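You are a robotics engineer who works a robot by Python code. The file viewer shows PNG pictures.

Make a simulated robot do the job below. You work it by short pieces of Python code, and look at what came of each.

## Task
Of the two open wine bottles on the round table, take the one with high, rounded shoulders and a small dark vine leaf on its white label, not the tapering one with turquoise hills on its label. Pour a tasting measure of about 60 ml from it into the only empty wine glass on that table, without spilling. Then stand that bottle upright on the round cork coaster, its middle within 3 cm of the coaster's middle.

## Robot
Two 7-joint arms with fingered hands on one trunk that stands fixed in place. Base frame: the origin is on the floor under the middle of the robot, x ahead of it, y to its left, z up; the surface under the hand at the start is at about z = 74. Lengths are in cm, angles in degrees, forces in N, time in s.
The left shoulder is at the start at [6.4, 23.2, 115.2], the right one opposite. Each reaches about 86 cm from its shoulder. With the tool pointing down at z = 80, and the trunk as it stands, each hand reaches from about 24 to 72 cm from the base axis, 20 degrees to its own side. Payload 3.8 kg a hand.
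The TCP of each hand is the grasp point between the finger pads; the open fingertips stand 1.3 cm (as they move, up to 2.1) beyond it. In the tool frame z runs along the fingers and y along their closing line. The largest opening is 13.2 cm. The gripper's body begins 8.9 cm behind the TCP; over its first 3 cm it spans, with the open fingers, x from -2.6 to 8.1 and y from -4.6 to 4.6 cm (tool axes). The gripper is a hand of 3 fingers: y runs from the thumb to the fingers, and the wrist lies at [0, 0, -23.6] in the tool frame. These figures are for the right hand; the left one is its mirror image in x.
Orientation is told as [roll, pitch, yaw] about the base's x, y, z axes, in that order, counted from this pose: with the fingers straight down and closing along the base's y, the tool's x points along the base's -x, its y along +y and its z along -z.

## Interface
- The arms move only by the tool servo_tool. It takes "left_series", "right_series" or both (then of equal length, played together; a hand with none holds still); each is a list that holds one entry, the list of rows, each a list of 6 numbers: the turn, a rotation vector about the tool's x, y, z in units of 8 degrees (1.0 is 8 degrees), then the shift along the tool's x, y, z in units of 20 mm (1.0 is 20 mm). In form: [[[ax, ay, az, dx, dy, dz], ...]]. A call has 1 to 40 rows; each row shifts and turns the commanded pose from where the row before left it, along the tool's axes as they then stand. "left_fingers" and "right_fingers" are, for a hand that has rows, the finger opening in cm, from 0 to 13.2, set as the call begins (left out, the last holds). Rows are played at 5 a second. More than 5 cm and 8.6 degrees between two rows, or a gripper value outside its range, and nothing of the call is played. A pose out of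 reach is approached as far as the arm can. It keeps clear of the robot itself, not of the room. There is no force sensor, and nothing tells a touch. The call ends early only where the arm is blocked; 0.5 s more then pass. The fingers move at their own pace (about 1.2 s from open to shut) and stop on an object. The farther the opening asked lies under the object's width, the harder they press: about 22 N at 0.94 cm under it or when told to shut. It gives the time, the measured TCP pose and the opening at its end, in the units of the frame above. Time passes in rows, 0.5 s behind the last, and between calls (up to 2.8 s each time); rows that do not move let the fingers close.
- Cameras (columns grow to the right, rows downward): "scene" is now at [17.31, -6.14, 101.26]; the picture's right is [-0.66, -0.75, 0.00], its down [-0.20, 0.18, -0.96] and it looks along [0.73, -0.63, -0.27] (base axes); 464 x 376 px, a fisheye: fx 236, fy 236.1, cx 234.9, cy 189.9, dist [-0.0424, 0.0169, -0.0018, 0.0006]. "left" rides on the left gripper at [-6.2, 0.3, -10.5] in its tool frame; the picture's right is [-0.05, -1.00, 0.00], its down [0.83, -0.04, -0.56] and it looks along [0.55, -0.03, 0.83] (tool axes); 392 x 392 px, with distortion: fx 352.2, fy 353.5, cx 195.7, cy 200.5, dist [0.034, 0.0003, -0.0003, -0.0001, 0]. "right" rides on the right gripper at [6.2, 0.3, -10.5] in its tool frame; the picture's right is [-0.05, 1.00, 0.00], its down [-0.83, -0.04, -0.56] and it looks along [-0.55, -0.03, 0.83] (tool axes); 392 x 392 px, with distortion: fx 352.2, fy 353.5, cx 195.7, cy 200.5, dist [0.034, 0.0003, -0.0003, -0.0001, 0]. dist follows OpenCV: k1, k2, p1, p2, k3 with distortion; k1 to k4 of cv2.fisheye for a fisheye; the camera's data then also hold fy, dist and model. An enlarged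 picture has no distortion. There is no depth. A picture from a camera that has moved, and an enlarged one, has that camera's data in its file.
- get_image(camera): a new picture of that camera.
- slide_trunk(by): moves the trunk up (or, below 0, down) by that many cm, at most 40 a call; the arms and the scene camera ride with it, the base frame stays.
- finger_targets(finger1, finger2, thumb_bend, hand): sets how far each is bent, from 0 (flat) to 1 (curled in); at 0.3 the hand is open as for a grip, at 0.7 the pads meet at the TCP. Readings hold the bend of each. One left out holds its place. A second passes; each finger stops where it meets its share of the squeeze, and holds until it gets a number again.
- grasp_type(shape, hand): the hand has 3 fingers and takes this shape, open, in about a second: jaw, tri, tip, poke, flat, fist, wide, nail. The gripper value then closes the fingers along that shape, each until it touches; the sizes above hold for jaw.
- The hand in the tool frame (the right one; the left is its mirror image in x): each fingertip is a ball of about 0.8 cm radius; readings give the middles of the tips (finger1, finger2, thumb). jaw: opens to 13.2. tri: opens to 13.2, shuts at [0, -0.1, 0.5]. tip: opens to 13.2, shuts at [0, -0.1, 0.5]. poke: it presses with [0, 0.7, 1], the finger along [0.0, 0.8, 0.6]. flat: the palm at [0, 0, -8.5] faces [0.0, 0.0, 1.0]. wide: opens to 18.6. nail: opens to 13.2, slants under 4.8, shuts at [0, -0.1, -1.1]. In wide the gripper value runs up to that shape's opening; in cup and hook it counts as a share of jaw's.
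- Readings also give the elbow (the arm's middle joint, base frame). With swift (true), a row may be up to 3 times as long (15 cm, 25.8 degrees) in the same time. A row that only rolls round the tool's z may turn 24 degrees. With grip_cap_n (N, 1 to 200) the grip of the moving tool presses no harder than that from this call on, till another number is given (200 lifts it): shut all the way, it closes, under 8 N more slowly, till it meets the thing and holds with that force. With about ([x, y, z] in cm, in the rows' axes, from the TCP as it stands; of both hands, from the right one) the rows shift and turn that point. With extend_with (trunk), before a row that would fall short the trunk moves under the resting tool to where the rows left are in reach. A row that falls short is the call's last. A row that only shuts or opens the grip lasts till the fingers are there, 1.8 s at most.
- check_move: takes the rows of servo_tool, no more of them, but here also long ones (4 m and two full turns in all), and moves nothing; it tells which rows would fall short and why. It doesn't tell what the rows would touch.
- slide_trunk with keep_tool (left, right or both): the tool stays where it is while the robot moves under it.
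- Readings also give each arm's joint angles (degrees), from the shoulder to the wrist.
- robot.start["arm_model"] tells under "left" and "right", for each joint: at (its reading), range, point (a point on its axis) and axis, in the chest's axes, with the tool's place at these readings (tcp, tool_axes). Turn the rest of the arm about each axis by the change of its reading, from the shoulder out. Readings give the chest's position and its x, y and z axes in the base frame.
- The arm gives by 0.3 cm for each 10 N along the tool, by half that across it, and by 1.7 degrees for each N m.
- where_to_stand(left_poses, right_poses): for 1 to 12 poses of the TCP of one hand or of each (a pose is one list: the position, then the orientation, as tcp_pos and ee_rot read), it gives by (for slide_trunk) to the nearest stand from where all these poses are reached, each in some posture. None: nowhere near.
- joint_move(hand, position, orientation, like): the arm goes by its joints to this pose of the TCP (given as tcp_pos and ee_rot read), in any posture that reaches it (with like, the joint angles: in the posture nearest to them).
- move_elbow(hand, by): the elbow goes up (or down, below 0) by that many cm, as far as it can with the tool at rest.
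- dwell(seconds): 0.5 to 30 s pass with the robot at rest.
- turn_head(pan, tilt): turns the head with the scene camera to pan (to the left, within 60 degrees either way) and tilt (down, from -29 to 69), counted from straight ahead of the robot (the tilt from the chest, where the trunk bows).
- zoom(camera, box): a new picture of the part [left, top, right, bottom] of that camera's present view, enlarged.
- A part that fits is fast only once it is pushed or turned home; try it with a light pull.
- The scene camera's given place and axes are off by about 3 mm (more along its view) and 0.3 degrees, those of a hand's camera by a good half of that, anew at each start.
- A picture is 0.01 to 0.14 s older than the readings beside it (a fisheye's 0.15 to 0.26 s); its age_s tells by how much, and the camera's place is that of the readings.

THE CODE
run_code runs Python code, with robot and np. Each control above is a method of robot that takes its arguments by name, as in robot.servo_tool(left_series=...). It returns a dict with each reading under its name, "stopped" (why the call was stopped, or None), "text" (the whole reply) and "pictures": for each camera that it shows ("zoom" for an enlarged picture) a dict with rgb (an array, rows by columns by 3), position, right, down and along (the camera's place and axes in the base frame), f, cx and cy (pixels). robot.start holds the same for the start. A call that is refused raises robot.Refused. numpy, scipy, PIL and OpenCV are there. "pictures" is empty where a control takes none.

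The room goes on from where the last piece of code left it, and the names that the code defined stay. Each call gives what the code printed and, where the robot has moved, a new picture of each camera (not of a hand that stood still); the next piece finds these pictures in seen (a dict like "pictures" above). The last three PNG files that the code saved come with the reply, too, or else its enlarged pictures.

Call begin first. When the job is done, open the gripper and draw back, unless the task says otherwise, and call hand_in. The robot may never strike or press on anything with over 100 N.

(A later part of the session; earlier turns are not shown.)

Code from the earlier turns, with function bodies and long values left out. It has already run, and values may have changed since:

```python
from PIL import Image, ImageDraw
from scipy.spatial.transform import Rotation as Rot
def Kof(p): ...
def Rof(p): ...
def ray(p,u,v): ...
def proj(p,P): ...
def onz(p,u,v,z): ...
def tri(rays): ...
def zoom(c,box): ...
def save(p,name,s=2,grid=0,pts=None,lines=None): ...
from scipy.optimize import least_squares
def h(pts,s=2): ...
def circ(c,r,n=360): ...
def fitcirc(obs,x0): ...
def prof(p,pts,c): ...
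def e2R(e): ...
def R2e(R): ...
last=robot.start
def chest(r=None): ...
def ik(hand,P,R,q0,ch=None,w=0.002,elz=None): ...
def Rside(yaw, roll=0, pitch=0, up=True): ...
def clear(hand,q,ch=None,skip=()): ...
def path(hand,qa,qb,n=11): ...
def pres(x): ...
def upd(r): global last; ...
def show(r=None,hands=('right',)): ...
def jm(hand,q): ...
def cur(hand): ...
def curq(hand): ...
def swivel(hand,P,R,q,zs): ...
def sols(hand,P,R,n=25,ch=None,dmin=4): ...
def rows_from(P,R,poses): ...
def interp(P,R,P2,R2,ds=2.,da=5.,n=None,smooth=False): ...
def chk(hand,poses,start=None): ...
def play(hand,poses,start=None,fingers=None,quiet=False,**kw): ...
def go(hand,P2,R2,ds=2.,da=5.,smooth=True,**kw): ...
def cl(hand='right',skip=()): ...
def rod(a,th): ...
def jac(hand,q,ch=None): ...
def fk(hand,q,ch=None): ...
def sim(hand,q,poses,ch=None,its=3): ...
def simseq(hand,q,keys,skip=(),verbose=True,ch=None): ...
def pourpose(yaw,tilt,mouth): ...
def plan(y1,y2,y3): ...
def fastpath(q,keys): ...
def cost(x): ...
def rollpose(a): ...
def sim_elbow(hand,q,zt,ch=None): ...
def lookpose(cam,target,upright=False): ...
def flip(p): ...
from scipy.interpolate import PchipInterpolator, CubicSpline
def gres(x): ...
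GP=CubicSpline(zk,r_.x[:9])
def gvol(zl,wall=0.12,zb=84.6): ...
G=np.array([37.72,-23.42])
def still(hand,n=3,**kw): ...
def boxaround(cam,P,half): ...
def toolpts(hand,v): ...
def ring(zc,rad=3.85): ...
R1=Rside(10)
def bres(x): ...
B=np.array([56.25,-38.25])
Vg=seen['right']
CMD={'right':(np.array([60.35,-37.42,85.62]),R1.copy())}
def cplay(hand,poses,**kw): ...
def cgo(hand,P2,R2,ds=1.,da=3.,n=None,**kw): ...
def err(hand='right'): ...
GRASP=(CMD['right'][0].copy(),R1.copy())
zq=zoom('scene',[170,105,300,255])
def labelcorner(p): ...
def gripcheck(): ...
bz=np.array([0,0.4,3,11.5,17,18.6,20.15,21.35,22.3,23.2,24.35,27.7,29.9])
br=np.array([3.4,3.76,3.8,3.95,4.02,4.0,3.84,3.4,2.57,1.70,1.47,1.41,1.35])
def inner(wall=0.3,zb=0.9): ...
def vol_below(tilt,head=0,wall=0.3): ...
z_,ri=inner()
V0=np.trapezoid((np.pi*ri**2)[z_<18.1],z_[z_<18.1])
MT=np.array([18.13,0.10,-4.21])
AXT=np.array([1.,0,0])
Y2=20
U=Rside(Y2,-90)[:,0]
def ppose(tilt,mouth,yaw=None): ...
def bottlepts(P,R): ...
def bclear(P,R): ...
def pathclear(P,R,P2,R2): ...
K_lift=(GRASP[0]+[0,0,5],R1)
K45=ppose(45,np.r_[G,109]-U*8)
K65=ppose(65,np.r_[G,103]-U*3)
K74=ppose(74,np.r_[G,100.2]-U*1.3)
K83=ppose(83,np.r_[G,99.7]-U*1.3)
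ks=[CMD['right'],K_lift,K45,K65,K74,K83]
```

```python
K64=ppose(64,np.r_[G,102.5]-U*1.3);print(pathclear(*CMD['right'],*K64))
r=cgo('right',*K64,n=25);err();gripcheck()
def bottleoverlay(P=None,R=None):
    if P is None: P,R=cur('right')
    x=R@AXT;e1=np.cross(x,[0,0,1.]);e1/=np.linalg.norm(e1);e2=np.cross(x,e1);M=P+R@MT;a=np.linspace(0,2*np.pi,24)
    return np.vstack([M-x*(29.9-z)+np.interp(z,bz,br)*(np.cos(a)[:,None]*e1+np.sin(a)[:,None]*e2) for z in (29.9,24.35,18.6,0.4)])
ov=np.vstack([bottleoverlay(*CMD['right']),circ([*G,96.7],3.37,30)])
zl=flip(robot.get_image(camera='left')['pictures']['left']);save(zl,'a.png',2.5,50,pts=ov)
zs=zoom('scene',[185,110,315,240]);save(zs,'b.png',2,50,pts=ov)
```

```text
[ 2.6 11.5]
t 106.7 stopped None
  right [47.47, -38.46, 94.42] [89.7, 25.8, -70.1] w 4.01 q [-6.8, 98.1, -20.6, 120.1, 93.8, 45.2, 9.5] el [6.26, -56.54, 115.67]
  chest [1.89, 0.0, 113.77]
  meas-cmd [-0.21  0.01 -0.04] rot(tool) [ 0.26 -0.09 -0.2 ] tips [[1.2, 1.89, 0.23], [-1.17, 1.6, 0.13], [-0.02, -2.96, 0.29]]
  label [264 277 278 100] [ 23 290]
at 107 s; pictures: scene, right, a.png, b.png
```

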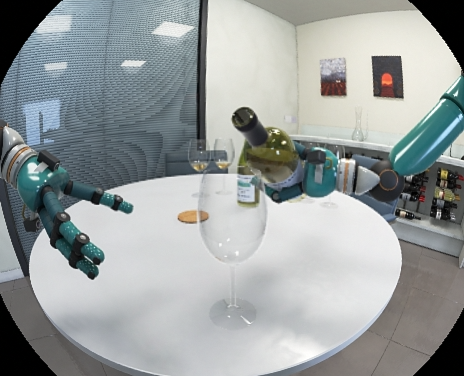

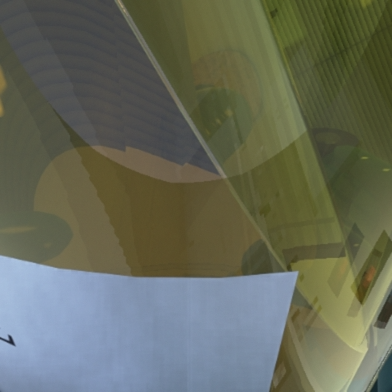

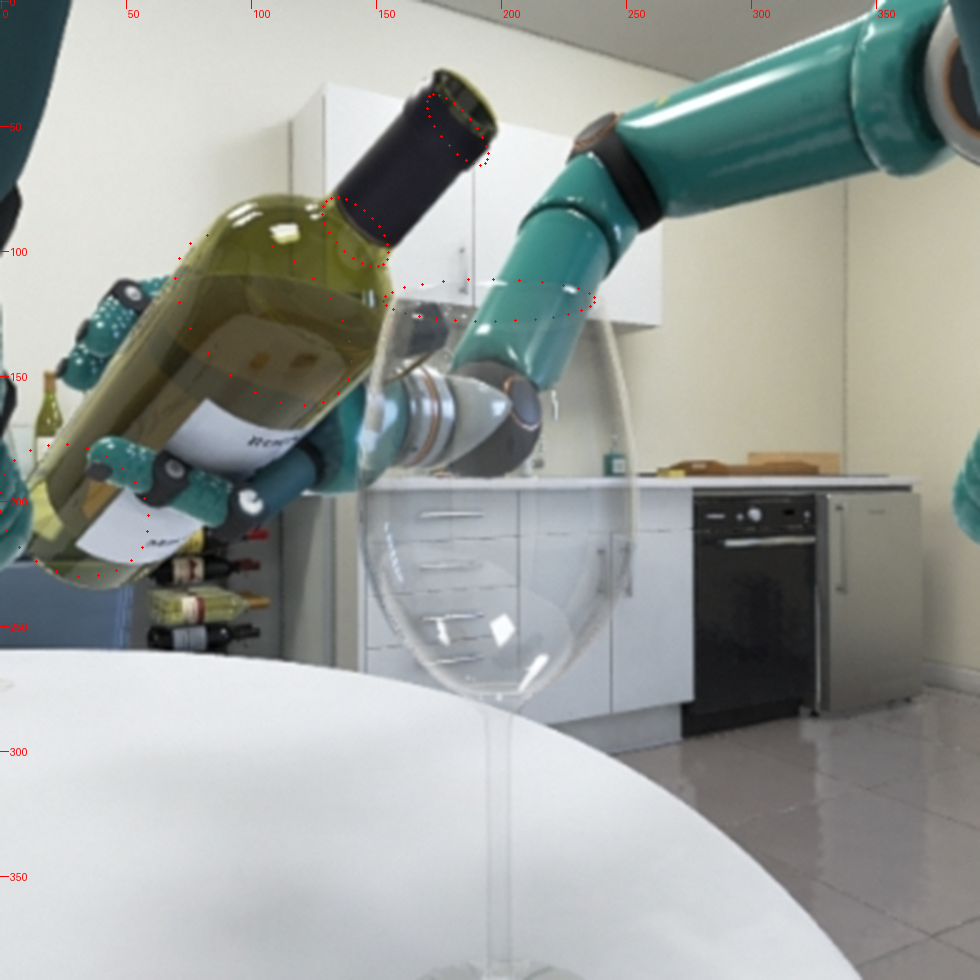

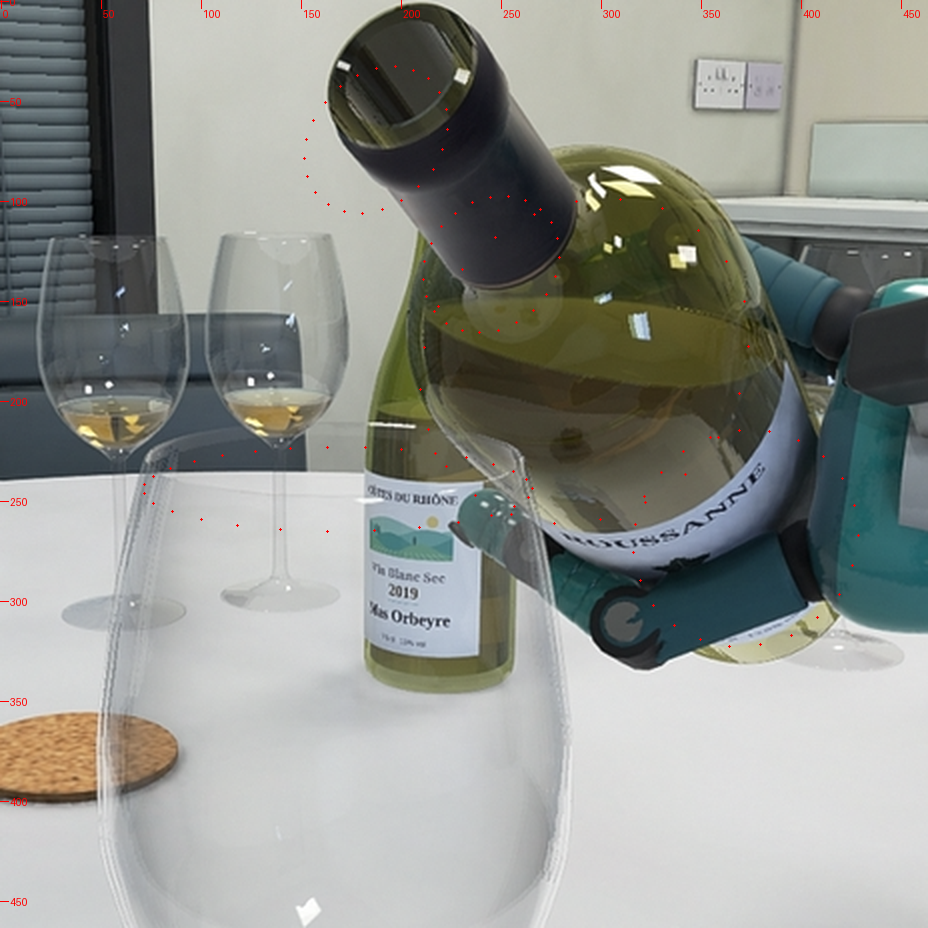

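```python
def labelcorner(p):
    im=p['rgb'].astype(float);m=(im[...,2]>im[...,1]+3)&(im[...,2]>100)&(im[...,2]>im[...,0]+15)
    top=[np.argmax(m[200:,c])+200 for c in (40,130,220,270)]
    right=[391-np.argmax(m[rw,::-1]) for rw in (320,350)]
    return top,right
gripcheck()
for k in range(3):
    upd(robot.dwell(seconds=2));err();p=gripcheck()
ov=np.vstack([bottleoverlay(),circ([*G,96.7],3.37,30)])
zl=flip(zoom('left',[170,150,392,372]));save(zl,'a.png',2.5,50,pts=ov)
zs=zoom('scene',[190,100,320,230]);save(zs,'b.png',2,50,pts=ov)
show()
```

```text
label [264 277 278 274] [285 278]
  meas-cmd [-0.34  0.15 -0.01] rot(tool) [ 0.07 -0.27 -0.4 ] tips [[1.16, 2.02, 0.28], [-1.17, 1.6, 0.13], [-0.02, -2.96, 0.29]]
  label [264 276 278 273] [285 277]
  meas-cmd [-0.34  0.15 -0.01] rot(tool) [ 0.07 -0.27 -0.4 ] tips [[1.16, 2.02, 0.28], [-1.17, 1.6, 0.13], [-0.02, -2.96, 0.29]]
  label [264 276 278 273] [285 277]
  meas-cmd [-0.34  0.15 -0.01] rot(tool) [ 0.07 -0.27 -0.4 ] tips [[1.16, 2.02, 0.28], [-1.17, 1.6, 0.13], [-0.02, -2.96, 0.29]]
  label [264 276 278 273] [285 277]
t 112.7 stopped None
  right [47.34, -38.32, 94.45] [89.8, 25.6, -70.3] w 4.01 q [-5.2, 97.5, -22.7, 119.7, 93.4, 45.0, 9.4] el [6.38, -56.4, 115.96]
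  chest [1.58, -0.14, 114.05]
at 113 s; pictures: scene, a.png, b.png
```

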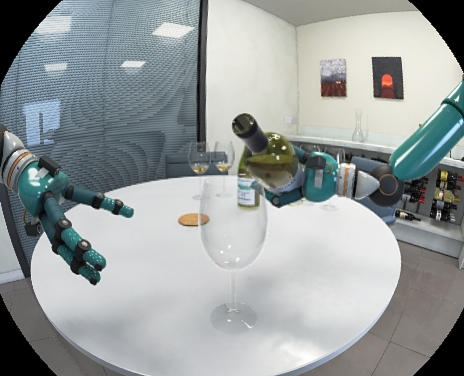

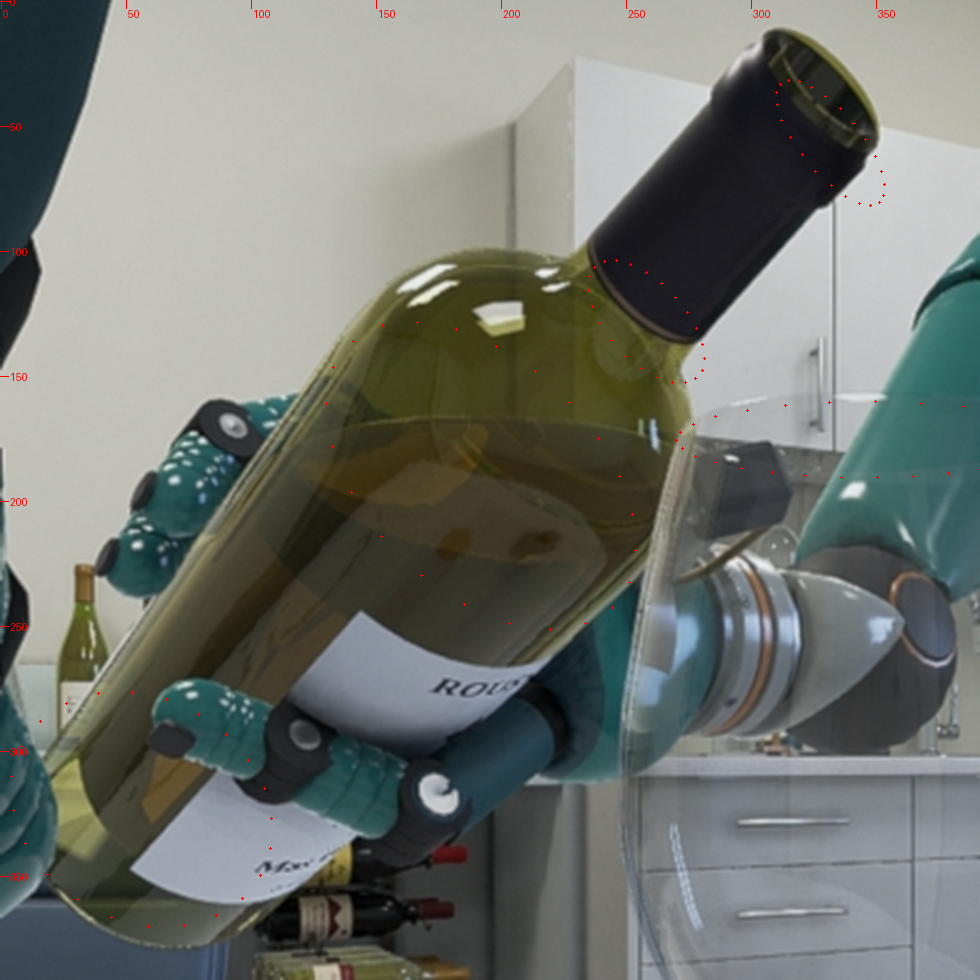

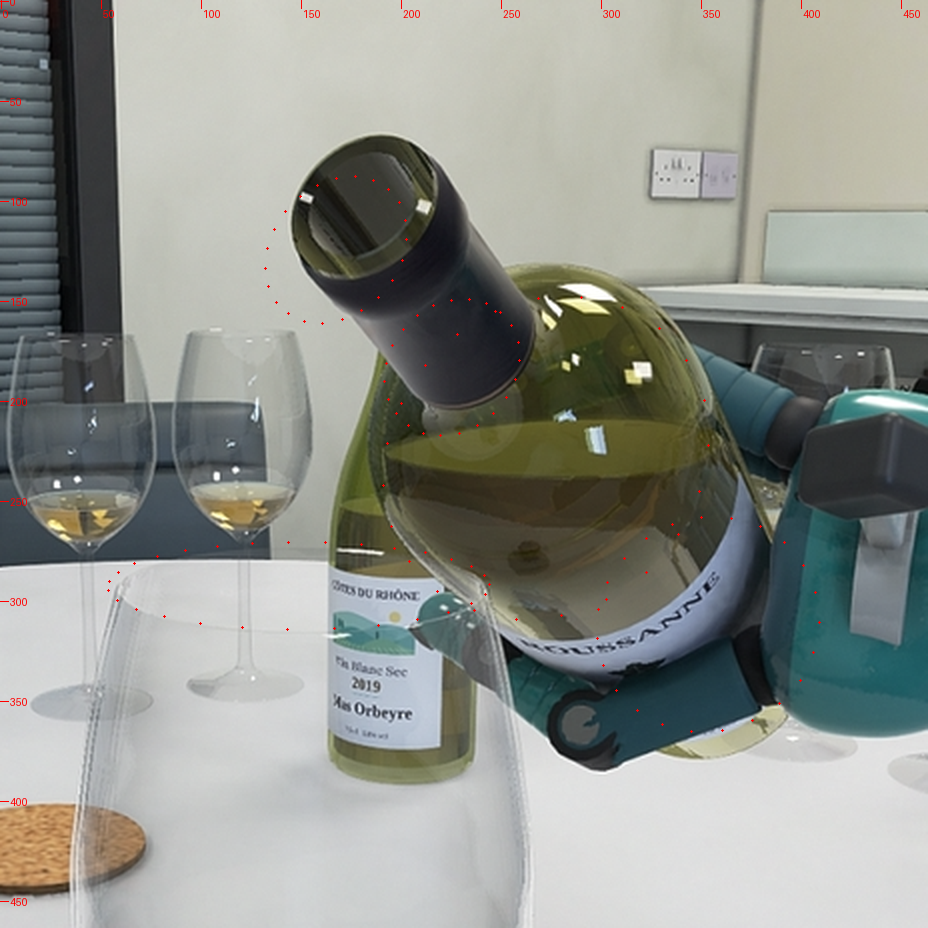

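```python
BP=PchipInterpolator(bz,br);_bz=np.linspace(0,29.9,300);_br=BP(_bz)
def raybottle(p,u,v,M,x):
    o,d=ray(p,u,v);t=np.linspace(12,70,2400);X=o+t[:,None]*d-M;s=X@x;rad=np.linalg.norm(X-s[:,None]*x,axis=1)
    zq=29.9+s;rr=np.interp(zq,_bz,_br);dz=np.maximum(np.maximum(zq-29.9,-zq),0);dr=rad-rr
    sl=np.interp(zq,_bz,np.gradient(_br,_bz))
    return np.min(np.where(dz>0,np.hypot(np.maximum(dr,0),dz),dr/np.sqrt(1+sl**2)))
def axis(tilt,yaw): 
    t,y=np.radians([tilt,yaw]);return np.array([-np.sin(y)*np.sin(t),np.cos(y)*np.sin(t),np.cos(t)])
def ring3(M,x,r,n=400):
    e1=np.cross(x,[0,0,1.]);e1/=np.linalg.norm(e1);e2=np.cross(x,e1);a=np.linspace(0,2*np.pi,n);return M+r*(np.cos(a)[:,None]*e1+np.sin(a)[:,None]*e2)
def pdist(p,P,q):
    uv=proj(p,P);return np.min(np.linalg.norm(uv-np.array(q),axis=1))*np.linalg.norm(P.mean(0)-p['position'])/p['f']
def shifted(p,s):
    q=dict(p);q['position']=np.array(p['position'])+s[0]*np.array(p['right'])+s[1]*np.array(p['down']);return q
def fitbottle(views,x0):
    # views: (pic, mouth pts, silhouette pts, glass-rim pts)
    def res(x):
        M=x[:3];ax=axis(x[3],x[4]);o=[]
        for k,(p,mp,sp,gp) in enumerate(views):
            s=x[5+2*k:7+2*k];p=shifted(p,s);o+=list(s*0.15)
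            o+=[pdist(p,ring3(M-ax*0.08,ax,1.36),q) for q in mp]
            o+=[raybottle(p,*q,M,ax) for q in sp]
            o+=[pdist(p,circ([*G,96.7],3.37,720),q) for q in gp]
        return np.array(o)
    r=least_squares(res,np.r_[x0,np.full(2*len(views),0.02)],diff_step=None,x_scale=[1,1,1,3,3]+[1]*(2*len(views)),jac=lambda x:np.array([(res(x+e)-res(x-e))/0.04 for e in np.eye(len(x))*0.02]).T,max_nfev=25)
    print('fit',r.x,'rms',np.sqrt(np.mean(r.fun**2)).round(3));return r.x
xb=fitbottle([(zl,h([(775,30),(877,138),(835,55),(800,112)],2.5),h([(700,115),(600,235),(810,215),(700,338),(340,338),(250,475),(120,665),(50,770),(640,560),(560,640),(300,895),(170,947),(480,249)],2.5),h([(880,394),(780,402),(880,480),(780,470),(695,432)],2.5)),
 (zs,h([(380,135),(292,228),(350,279),(438,185),(320,163),(410,250)]),h([(360,325),(412,392),(478,235),(530,318),(705,375),(760,490),(395,545),(368,440),(550,264),(715,757)]),h([(330,637),(117,592),(487,590),(300,551),(200,628)]))],[38,-24.8,103.3,61,20])
Pc,Rc=CMD['right'];Pm,Rm=cur('right')
for (P_,R_) in ((Pc,Rc),(Pm,Rm)): print(R_.T@(xb[:3]-P_),R_.T@axis(xb[3],xb[4]))
```

```text
fit [ 38.136 -24.851 103.303  60.435  19.077  -0.294   0.175  -0.285  -0.297] rms 0.217
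[18.314  0.904 -4.308] [0.998 0.062 0.014]
[18.059  1.15  -4.129] [0.998 0.069 0.009]
at 113 s; pictures: none, as the robot has not moved
```

```python
def sil(p,M,x):
    out=[]
    for z in np.linspace(0.3,29.9,45):
        c=M-x*(29.9-z);e=np.cross(x,c-p['position']);e/=np.linalg.norm(e);out+=[c+e*BP(z),c-e*BP(z)]
    return np.vstack([out,ring3(M-x*0.08,x,1.36,24),circ([*G,96.7],3.37,30)])
ax_=axis(xb[3],xb[4])
save(shifted(zl,xb[5:7]),'a.png',2.5,50,pts=sil(zl,xb[:3],ax_))
save(shifted(zs,xb[7:9]),'b.png',2,50,pts=sil(zs,xb[:3],ax_))
```

```text
at 113 s; pictures: a.png, b.png
```

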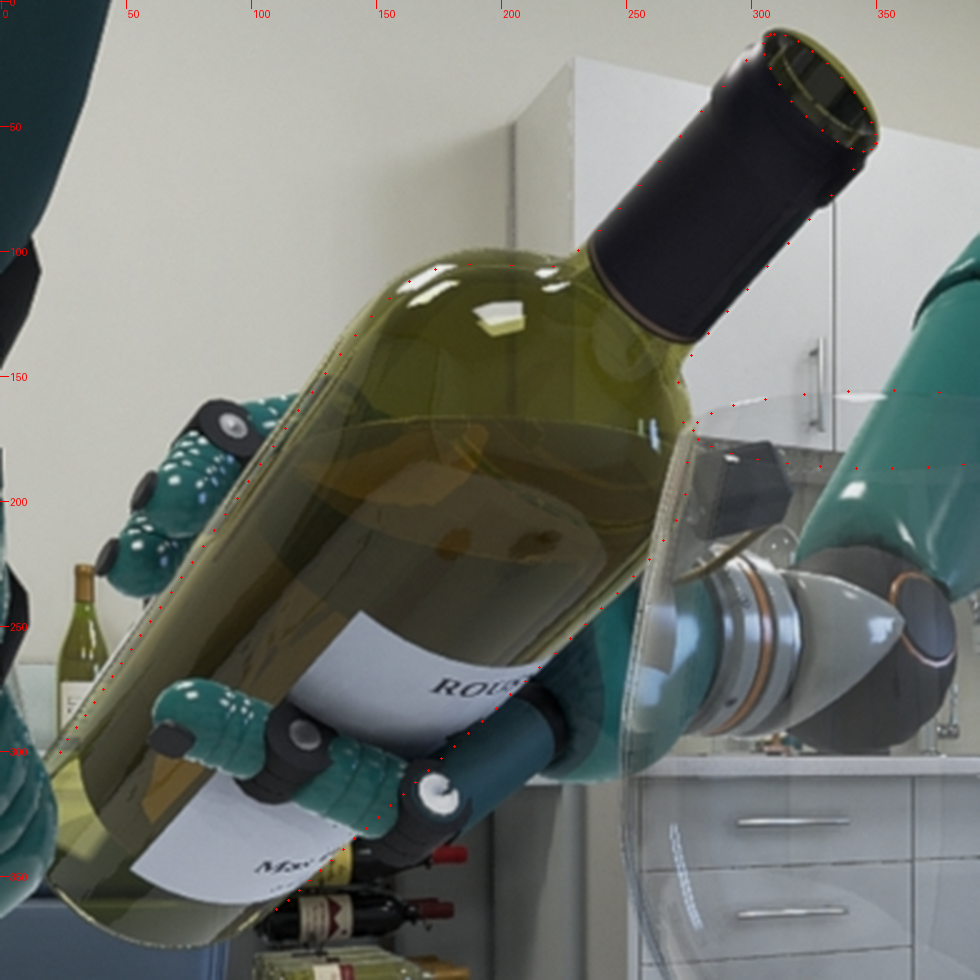

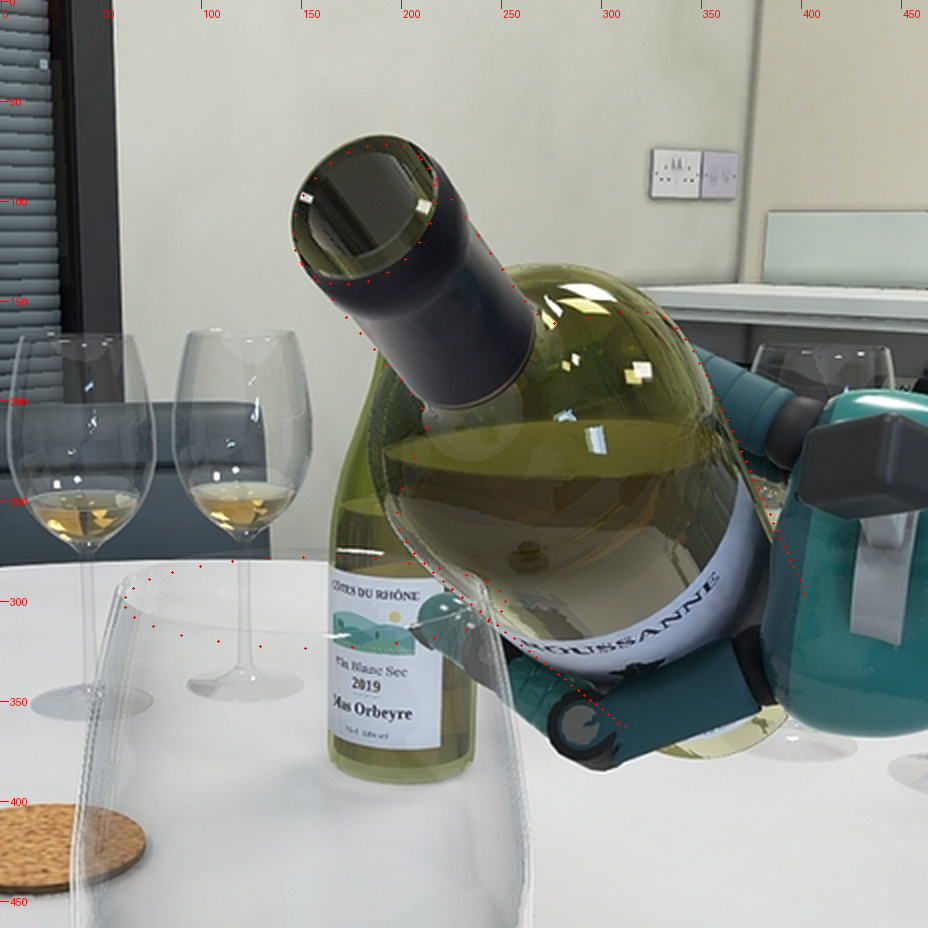

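```python
def fitbottle(views,x0,verbose=False):
    def res(x):
        M=x[:3];ax=axis(x[3],x[4]);o=[]
        for k,(p,mp,sp,gp) in enumerate(views):
            s=x[5+2*k:7+2*k];p=shifted(p,s);o+=list(s*0.15)
            o+=[pdist(p,ring3(M-ax*0.08,ax,1.38),q) for q in mp]
            o+=[raybottle(p,*q,M,ax) for q in sp]
            o+=[pdist(p,circ([*G,96.7],3.37,720),q) for q in gp]
        return np.array(o)
    r=least_squares(res,np.r_[x0,np.full(2*len(views),0.02)],x_scale=[1,1,1,3,3]+[1]*(2*len(views)),jac=lambda x:np.array([(res(x+e)-res(x-e))/0.02 for e in np.eye(len(x))*0.01]).T,max_nfev=40,loss='cauchy',f_scale=0.08)
    print('fit',r.x,'median',np.median(np.abs(r.fun)).round(3))
    if verbose: print(r.fun.round(2))
    return r.x
vw=[(zl,h([(775,30),(877,138),(835,55),(800,112)],2.5),h([(700,115),(600,235),(810,215),(700,338),(340,338),(250,475),(120,665),(50,770),(640,560),(560,640),(300,895),(170,947),(480,249)],2.5),h([(880,394),(780,402),(880,480),(780,470),(695,432)],2.5)),
 (zs,h([(380,135),(292,228),(350,279),(438,185),(320,163),(410,250)]),h([(360,325),(412,392),(478,235),(530,318),(705,375),(760,490),(395,545),(368,440),(550,264),(715,757)]),h([(330,637),(117,592),(487,590),(300,551),(200,628)]))]
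xb=fitbottle(vw,xb[:5],True)
for (P_,R_) in ((Pc,Rc),(Pm,Rm)): print(R_.T@(xb[:3]-P_),R_.T@axis(xb[3],xb[4]))
def surf_h(p,pts,M,x,wall=0.3):
    # height of the wine surface from outline points: near and far crossing of the inner wall
    z_,ri=inner(wall);out=[]
    for u,v in pts:
        o,d=ray(p,u,v);t=np.linspace(12,70,6000);X=o+t[:,None]*d;s=(X-M)@x;rad=np.linalg.norm(X-M-s[:,None]*x,axis=1)
        ins=np.where(rad<np.interp(29.9+s,z_,ri,left=0,right=0))[0]
        out.append((X[ins[0],2],X[ins[-1],2]) if len(ins) else (np.nan,np.nan))
    return np.array(out)
ax_=axis(xb[3],xb[4])
print(surf_h(shifted(zl,xb[5:7]),h([(500,418),(400,422),(620,425),(350,430)],2.5),xb[:3],ax_)[:,0],surf_h(shifted(zl,xb[5:7]),h([(500,563),(400,540),(300,490)],2.5),xb[:3],ax_)[:,1])
print(surf_h(shifted(zs,xb[7:9]),h([(560,478),(480,476),(650,474)]),xb[:3],ax_)[:,0])
def vol_at(M,x,H,wall=0.3):
    z,ri=inner(wall);t=np.arccos(x[2]);hz=M[2]-(29.9-z)*x[2]
    y0=np.clip((hz-H)/np.sin(t)/ri,-1,1);return np.trapezoid(ri**2*(np.arccos(y0)-y0*np.sqrt(1-y0**2)),z)
for H in (96.5,97,97.5): print(H,vol_at(xb[:3],ax_,H))
```

```text
fit [ 38.079 -24.96  103.371  60.642  20.045  -0.313   0.114  -0.16   -0.22 ] median 0.039
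[-0.05  0.02  0.1   0.02  0.25  0.01 -0.01 -0.1  -0.06 -0.02  0.06 -0.16 -0.32 -0.46 -0.05 -0.05  0.36  0.02  0.03  0.    0.03  0.16  0.08  0.01
 -0.02 -0.03  0.01  0.02  0.04  0.03  0.02  0.04 -0.03 -0.83 -0.05 -1.24 -0.03  0.05  0.25  0.04 -0.01 -0.03  0.1   0.02  0.1   0.03  0.12]
[18.269  1.001 -4.399] [ 0.998  0.059 -0.001]
[18.013  1.247 -4.219] [ 0.998  0.066 -0.005]
[97.79  97.792 97.893 97.797] [96.072 96.795 97.775]
[97.812 97.796 97.803]
96.5 607.003944133875
97 646.6366932394186
97.5 684.1177672113529
at 113 s; pictures: none, as the robot has not moved
```

```python
MT=np.array([18.25,1.02,-4.38]);OFF=3.4;AXT=np.array([np.cos(np.radians(OFF)),np.sin(np.radians(OFF)),0])
def ppose(tilt,mouth):
    R=Rside(Y2,-(tilt+OFF));return np.array(mouth,float)-R@MT,R
K=ppose(68,np.r_[G,102.3]-U*1.3);print(pathclear(*CMD['right'],*K))
r=cgo('right',*K,n=20);err();gripcheck()
K=ppose(74,np.r_[G,101.3]-U*1.3);print(pathclear(*CMD['right'],*K))
r=cgo('right',*K,n=20);err();gripcheck()
upd(robot.dwell(seconds=3));err();gripcheck()
def pred():
    P,R=CMD['right'];return P+R@MT,R@AXT
def look2(bl=[150,130,392,372],bs=[190,115,320,245]):
    global zl,zs
    M,x=pred()
    zl=flip(zoom('left',bl));save(zl,'a.png',2.5,50,pts=sil(zl,M,x))
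    zs=zoom('scene',bs);save(zs,'b.png',2,50,pts=sil(zs,M,x))
look2()
```

```text
[ 2.8 12.4]
t 117.5 stopped None
  right [47.85, -39.08, 95.5] [89.8, 18.6, -70.4] w 4.01 q [-5.8, 99.8, -21.8, 119.3, 94.3, 45.7, 4.0] el [6.83, -56.36, 116.87]
  chest [1.58, -0.14, 114.05]
  meas-cmd [-0.24  0.01 -0.01] rot(tool) [ 0.07 -0.38  0.  ] tips [[1.16, 2.02, 0.28], [-1.17, 1.6, 0.13], [-0.02, -2.96, 0.29]]
  label [263 276 277 273] [284 277]
[ 2.4 14.7]
t 121.8 stopped None
  right [47.96, -39.58, 96.44] [90.0, 12.3, -70.4] w 4.01 q [-7.3, 103.0, -21.0, 119.4, 95.3, 47.7, -0.3] el [7.3, -56.13, 118.63]
  chest [1.58, -0.14, 114.05]
  meas-cmd [-0.34  0.09  0.12] rot(tool) [-0.09 -0.39 -0.3 ] tips [[1.16, 2.02, 0.28], [-1.17, 1.6, 0.13], [-0.02, -2.96, 0.29]]
  label [262 275 276 272] [284 277]
  meas-cmd [-0.32  0.09  0.12] rot(tool) [-0.09 -0.39 -0.3 ] tips [[1.16, 2.02, 0.28], [-1.17, 1.6, 0.13], [-0.02, -2.96, 0.29]]
  label [263 275 276 272] [284 277]
at 125 s; pictures: scene, right, a.png, b.png
```

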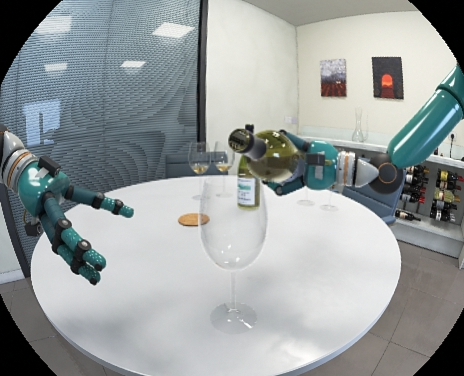

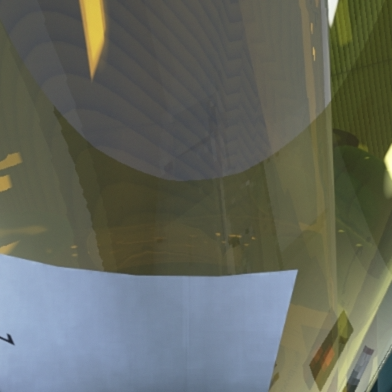

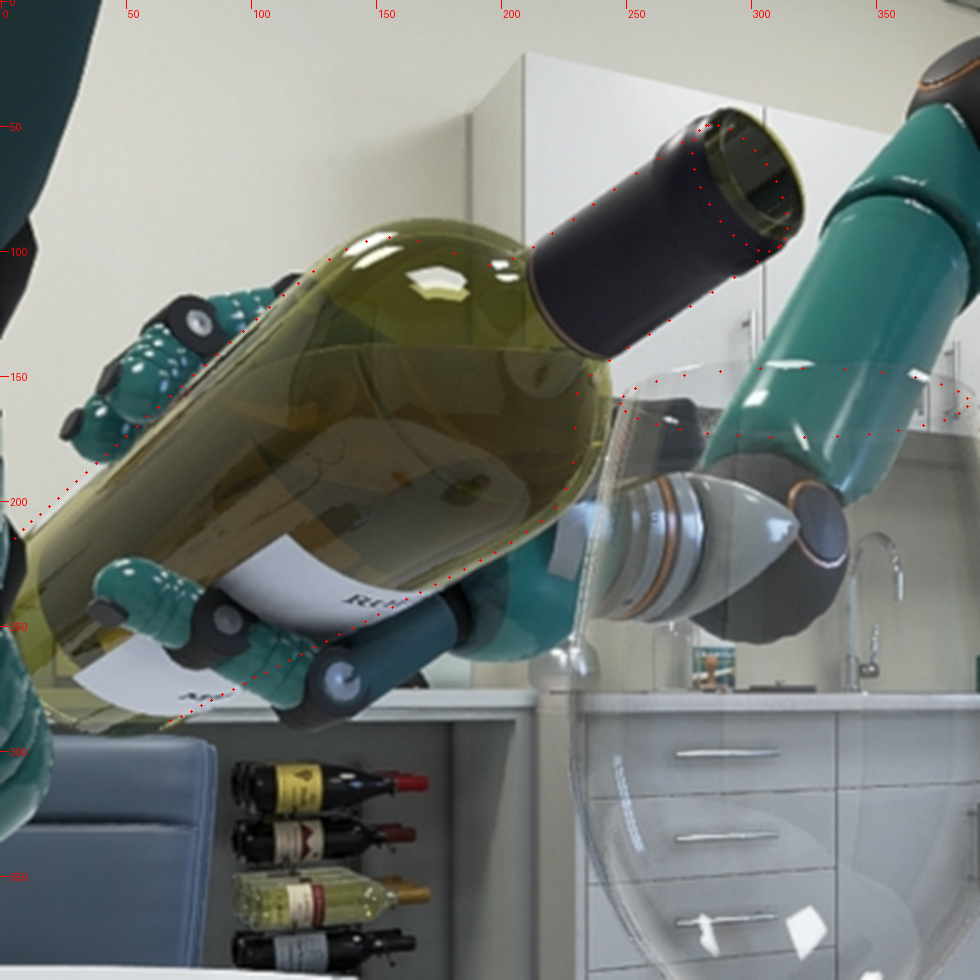

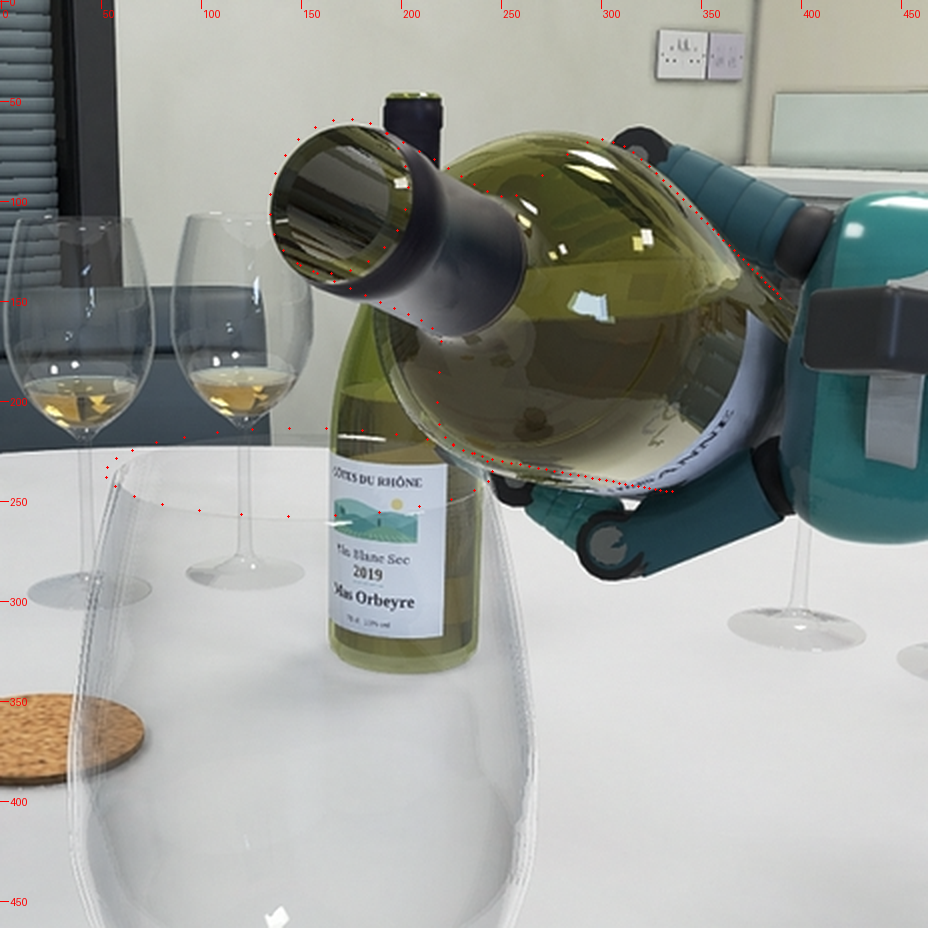

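```python
M,x=pred();print(surf_h(shifted(zl,[-0.2,0.1]),h([(450,347),(380,348),(530,348)],2.5),M,x)[:,0], 'lip',M[2]-0.95*np.sin(np.radians(74)))
from scipy.optimize import brentq
def headof(tilt,V): return brentq(lambda hd:vol_below(tilt,hd)-V,-8,3)
print([(t,round(headof(t,705),2)) for t in (60.6,74,76,78,79,80,81,82,83,84)])
MP=np.r_[G,100.0]-U*1.3
K=ppose(78,MP);print(pathclear(*CMD['right'],*K))
r=cgo('right',*K,n=20);err();gripcheck()
upd(robot.dwell(seconds=2));err();gripcheck()
look2([170,200,330,360],[195,125,305,235])
```

```text
[98.681 98.639 98.674] lip 100.3868013888586
[(60.6, -4.76), (74, -1.78), (76, -1.29), (78, -0.79), (79, -0.53), (80, -0.27), (81, -0.01), (82, 0.26), (83, 0.54), (84, 0.82)]
[ 1.4 15.9]
t 128.9 stopped None
  right [48.21, -39.77, 96.3] [89.8, 8.6, -70.2] w 4.01 q [-7.0, 102.9, -21.0, 118.6, 94.5, 47.2, -3.1] el [7.58, -56.01, 118.54]
  chest [1.58, -0.14, 114.05]
  meas-cmd [-0.19  0.19  0.04] rot(tool) [ 0.17 -0.2   0.  ] tips [[1.16, 2.02, 0.28], [-1.17, 1.6, 0.13], [-0.02, -2.96, 0.29]]
  label [263 275 276 272] [284 277]
  meas-cmd [-0.19  0.19  0.05] rot(tool) [ 0.17 -0.2   0.  ] tips [[1.16, 2.02, 0.28], [-1.17, 1.6, 0.13], [-0.02, -2.96, 0.29]]
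  label [262 275 276 272] [284 277]
at 131 s; pictures: scene, right, a.png, b.png
```

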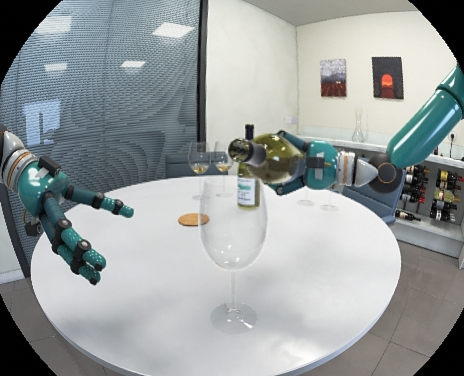

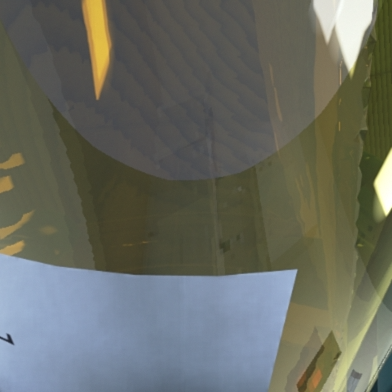

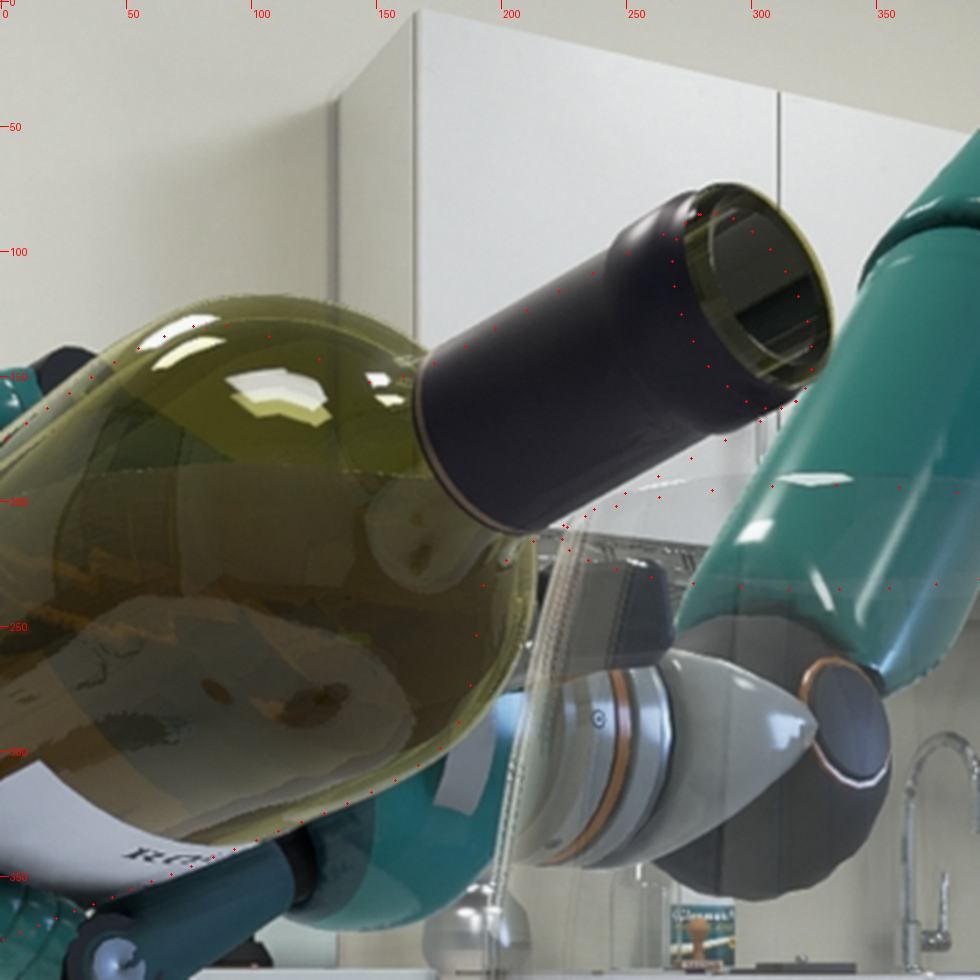

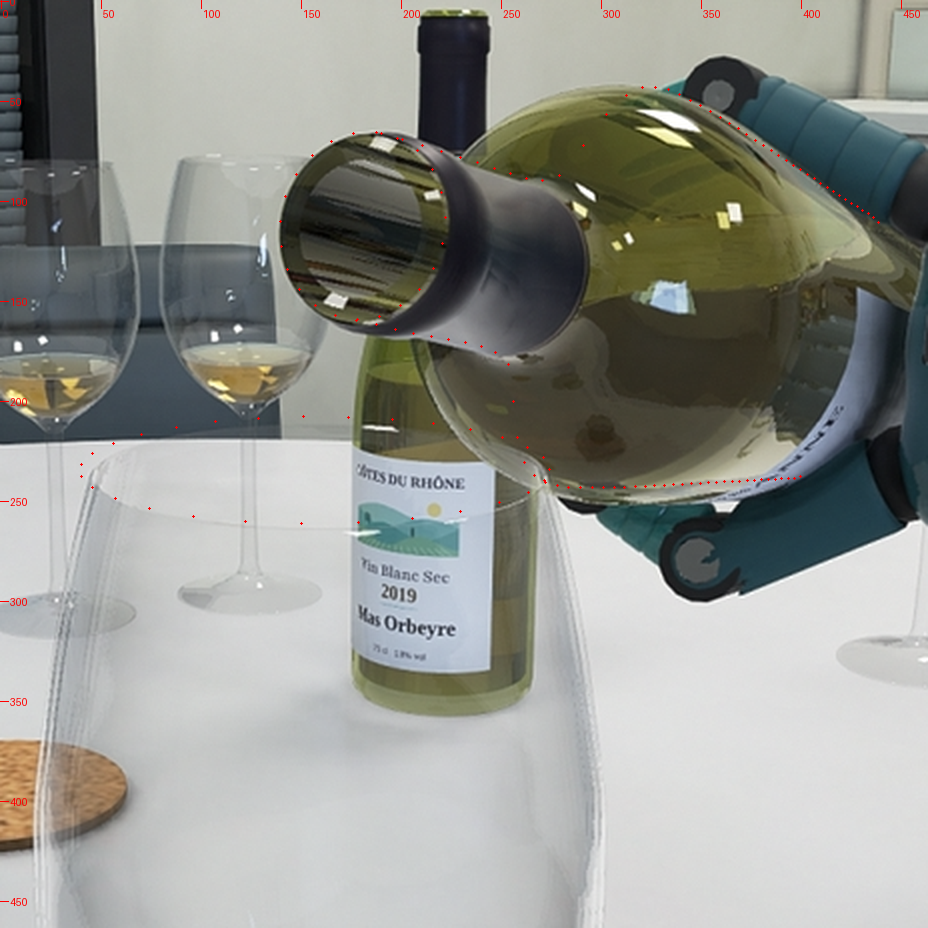

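```python
def pulse(th,holds=1,hold_rows=1,base=78.5,nup=6,ndown=3):
    shots=[]
    def shot():
        a=flip(zoom('left',[85,95,325,335]));b=zoom('scene',[160,130,310,280]);shots.append((last['clock'],a,b))
    t0=last['clock']
    cgo('right',*ppose(th,MP),n=nup,quiet=True);shot()
    for k in range(holds):
        still('right',hold_rows);shot()
    cgo('right',*ppose(base,MP),n=ndown,quiet=True);shot()
    print('clock',t0,[s[0] for s in shots],last['stopped'])
    W=400
    n=len(shots);idx=list(range(n)) if n<=4 else [0,n//3,n-2,n-1]
    im=Image.new('RGB',(W*len(idx),2*W))
    for j,i in enumerate(idx):
        im.paste(Image.fromarray(shots[i][1]['rgb']).resize((W,W)),(j*W,0));im.paste(Image.fromarray(shots[i][2]['rgb']).resize((W,W)),(j*W,W))
    im.save('pulse.png');err();gripcheck();return shots
sh=pulse(81.4,holds=1)
```

```text
clock 131.0 [132.4, 132.8, 133.9] None
  meas-cmd [-0.12  0.24 -0.07] rot(tool) [ 0.36 -0.3  -0.3 ] tips [[1.2, 2.01, 0.2], [-1.17, 1.6, 0.13], [-0.02, -2.96, 0.29]]
  label [262 274 276 271] [283 276]
at 135 s; pictures: scene, pulse.png
```

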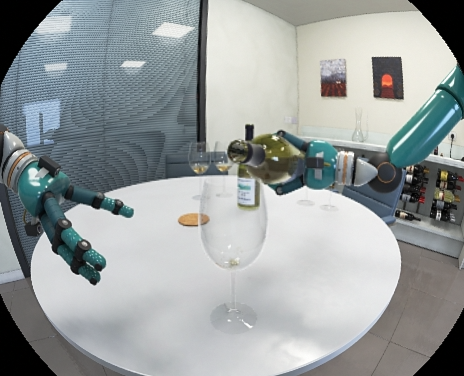

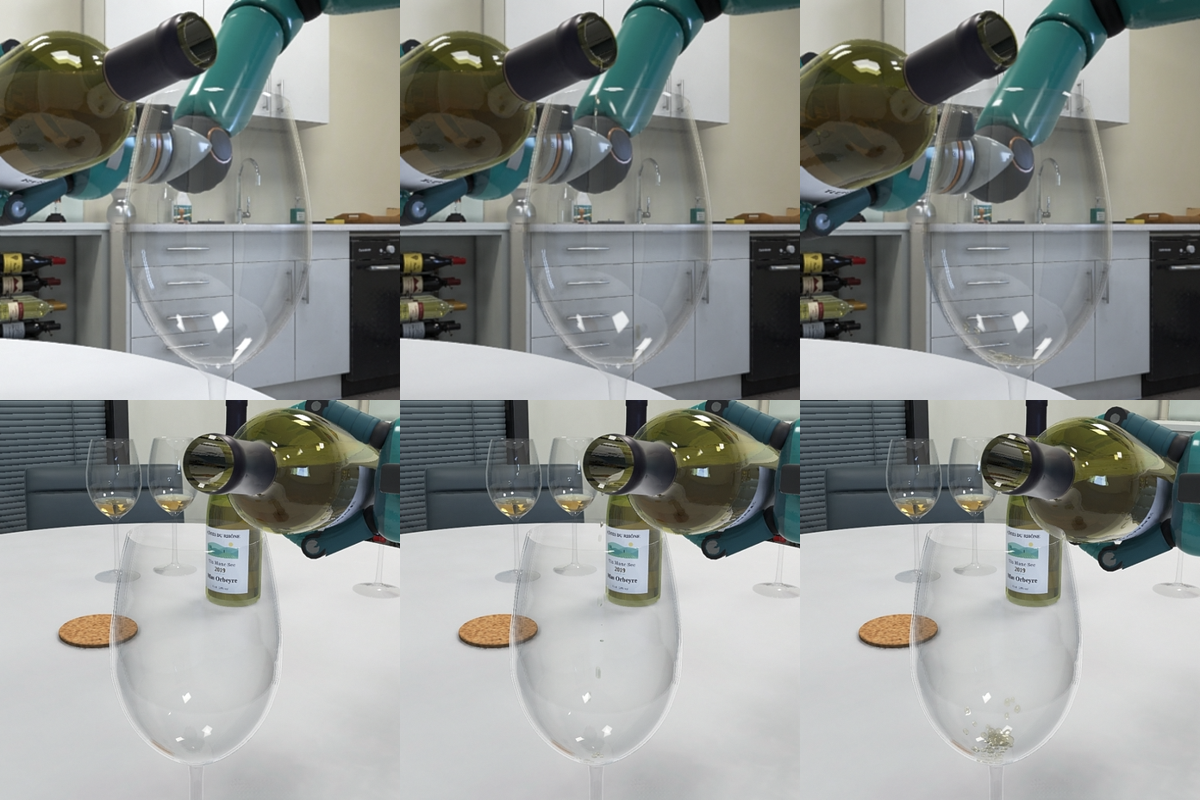

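```python
def levelpics(zg=None):
    global ll,ls
    ll=flip(zoom('left',[140,95,250,205]));ls=zoom('scene',[190,200,280,290])
    save(ll,'a.png',2.5,50);save(ls,'b.png',2,50)
sh=pulse(82.4,holds=3)
upd(robot.dwell(seconds=2));levelpics()
```

```text
clock 133.9 [136.1, 136.5, 136.9, 137.3, 138.5] None
  meas-cmd [-0.25  0.11 -0.02] rot(tool) [ 0.14 -0.4   0.  ] tips [[1.14, 1.89, 0.26], [-1.17, 1.6, 0.13], [-0.02, -2.96, 0.29]]
  label [262 274 276 271] [283 276]
at 142 s; pictures: scene, pulse.png, a.png, b.png
```

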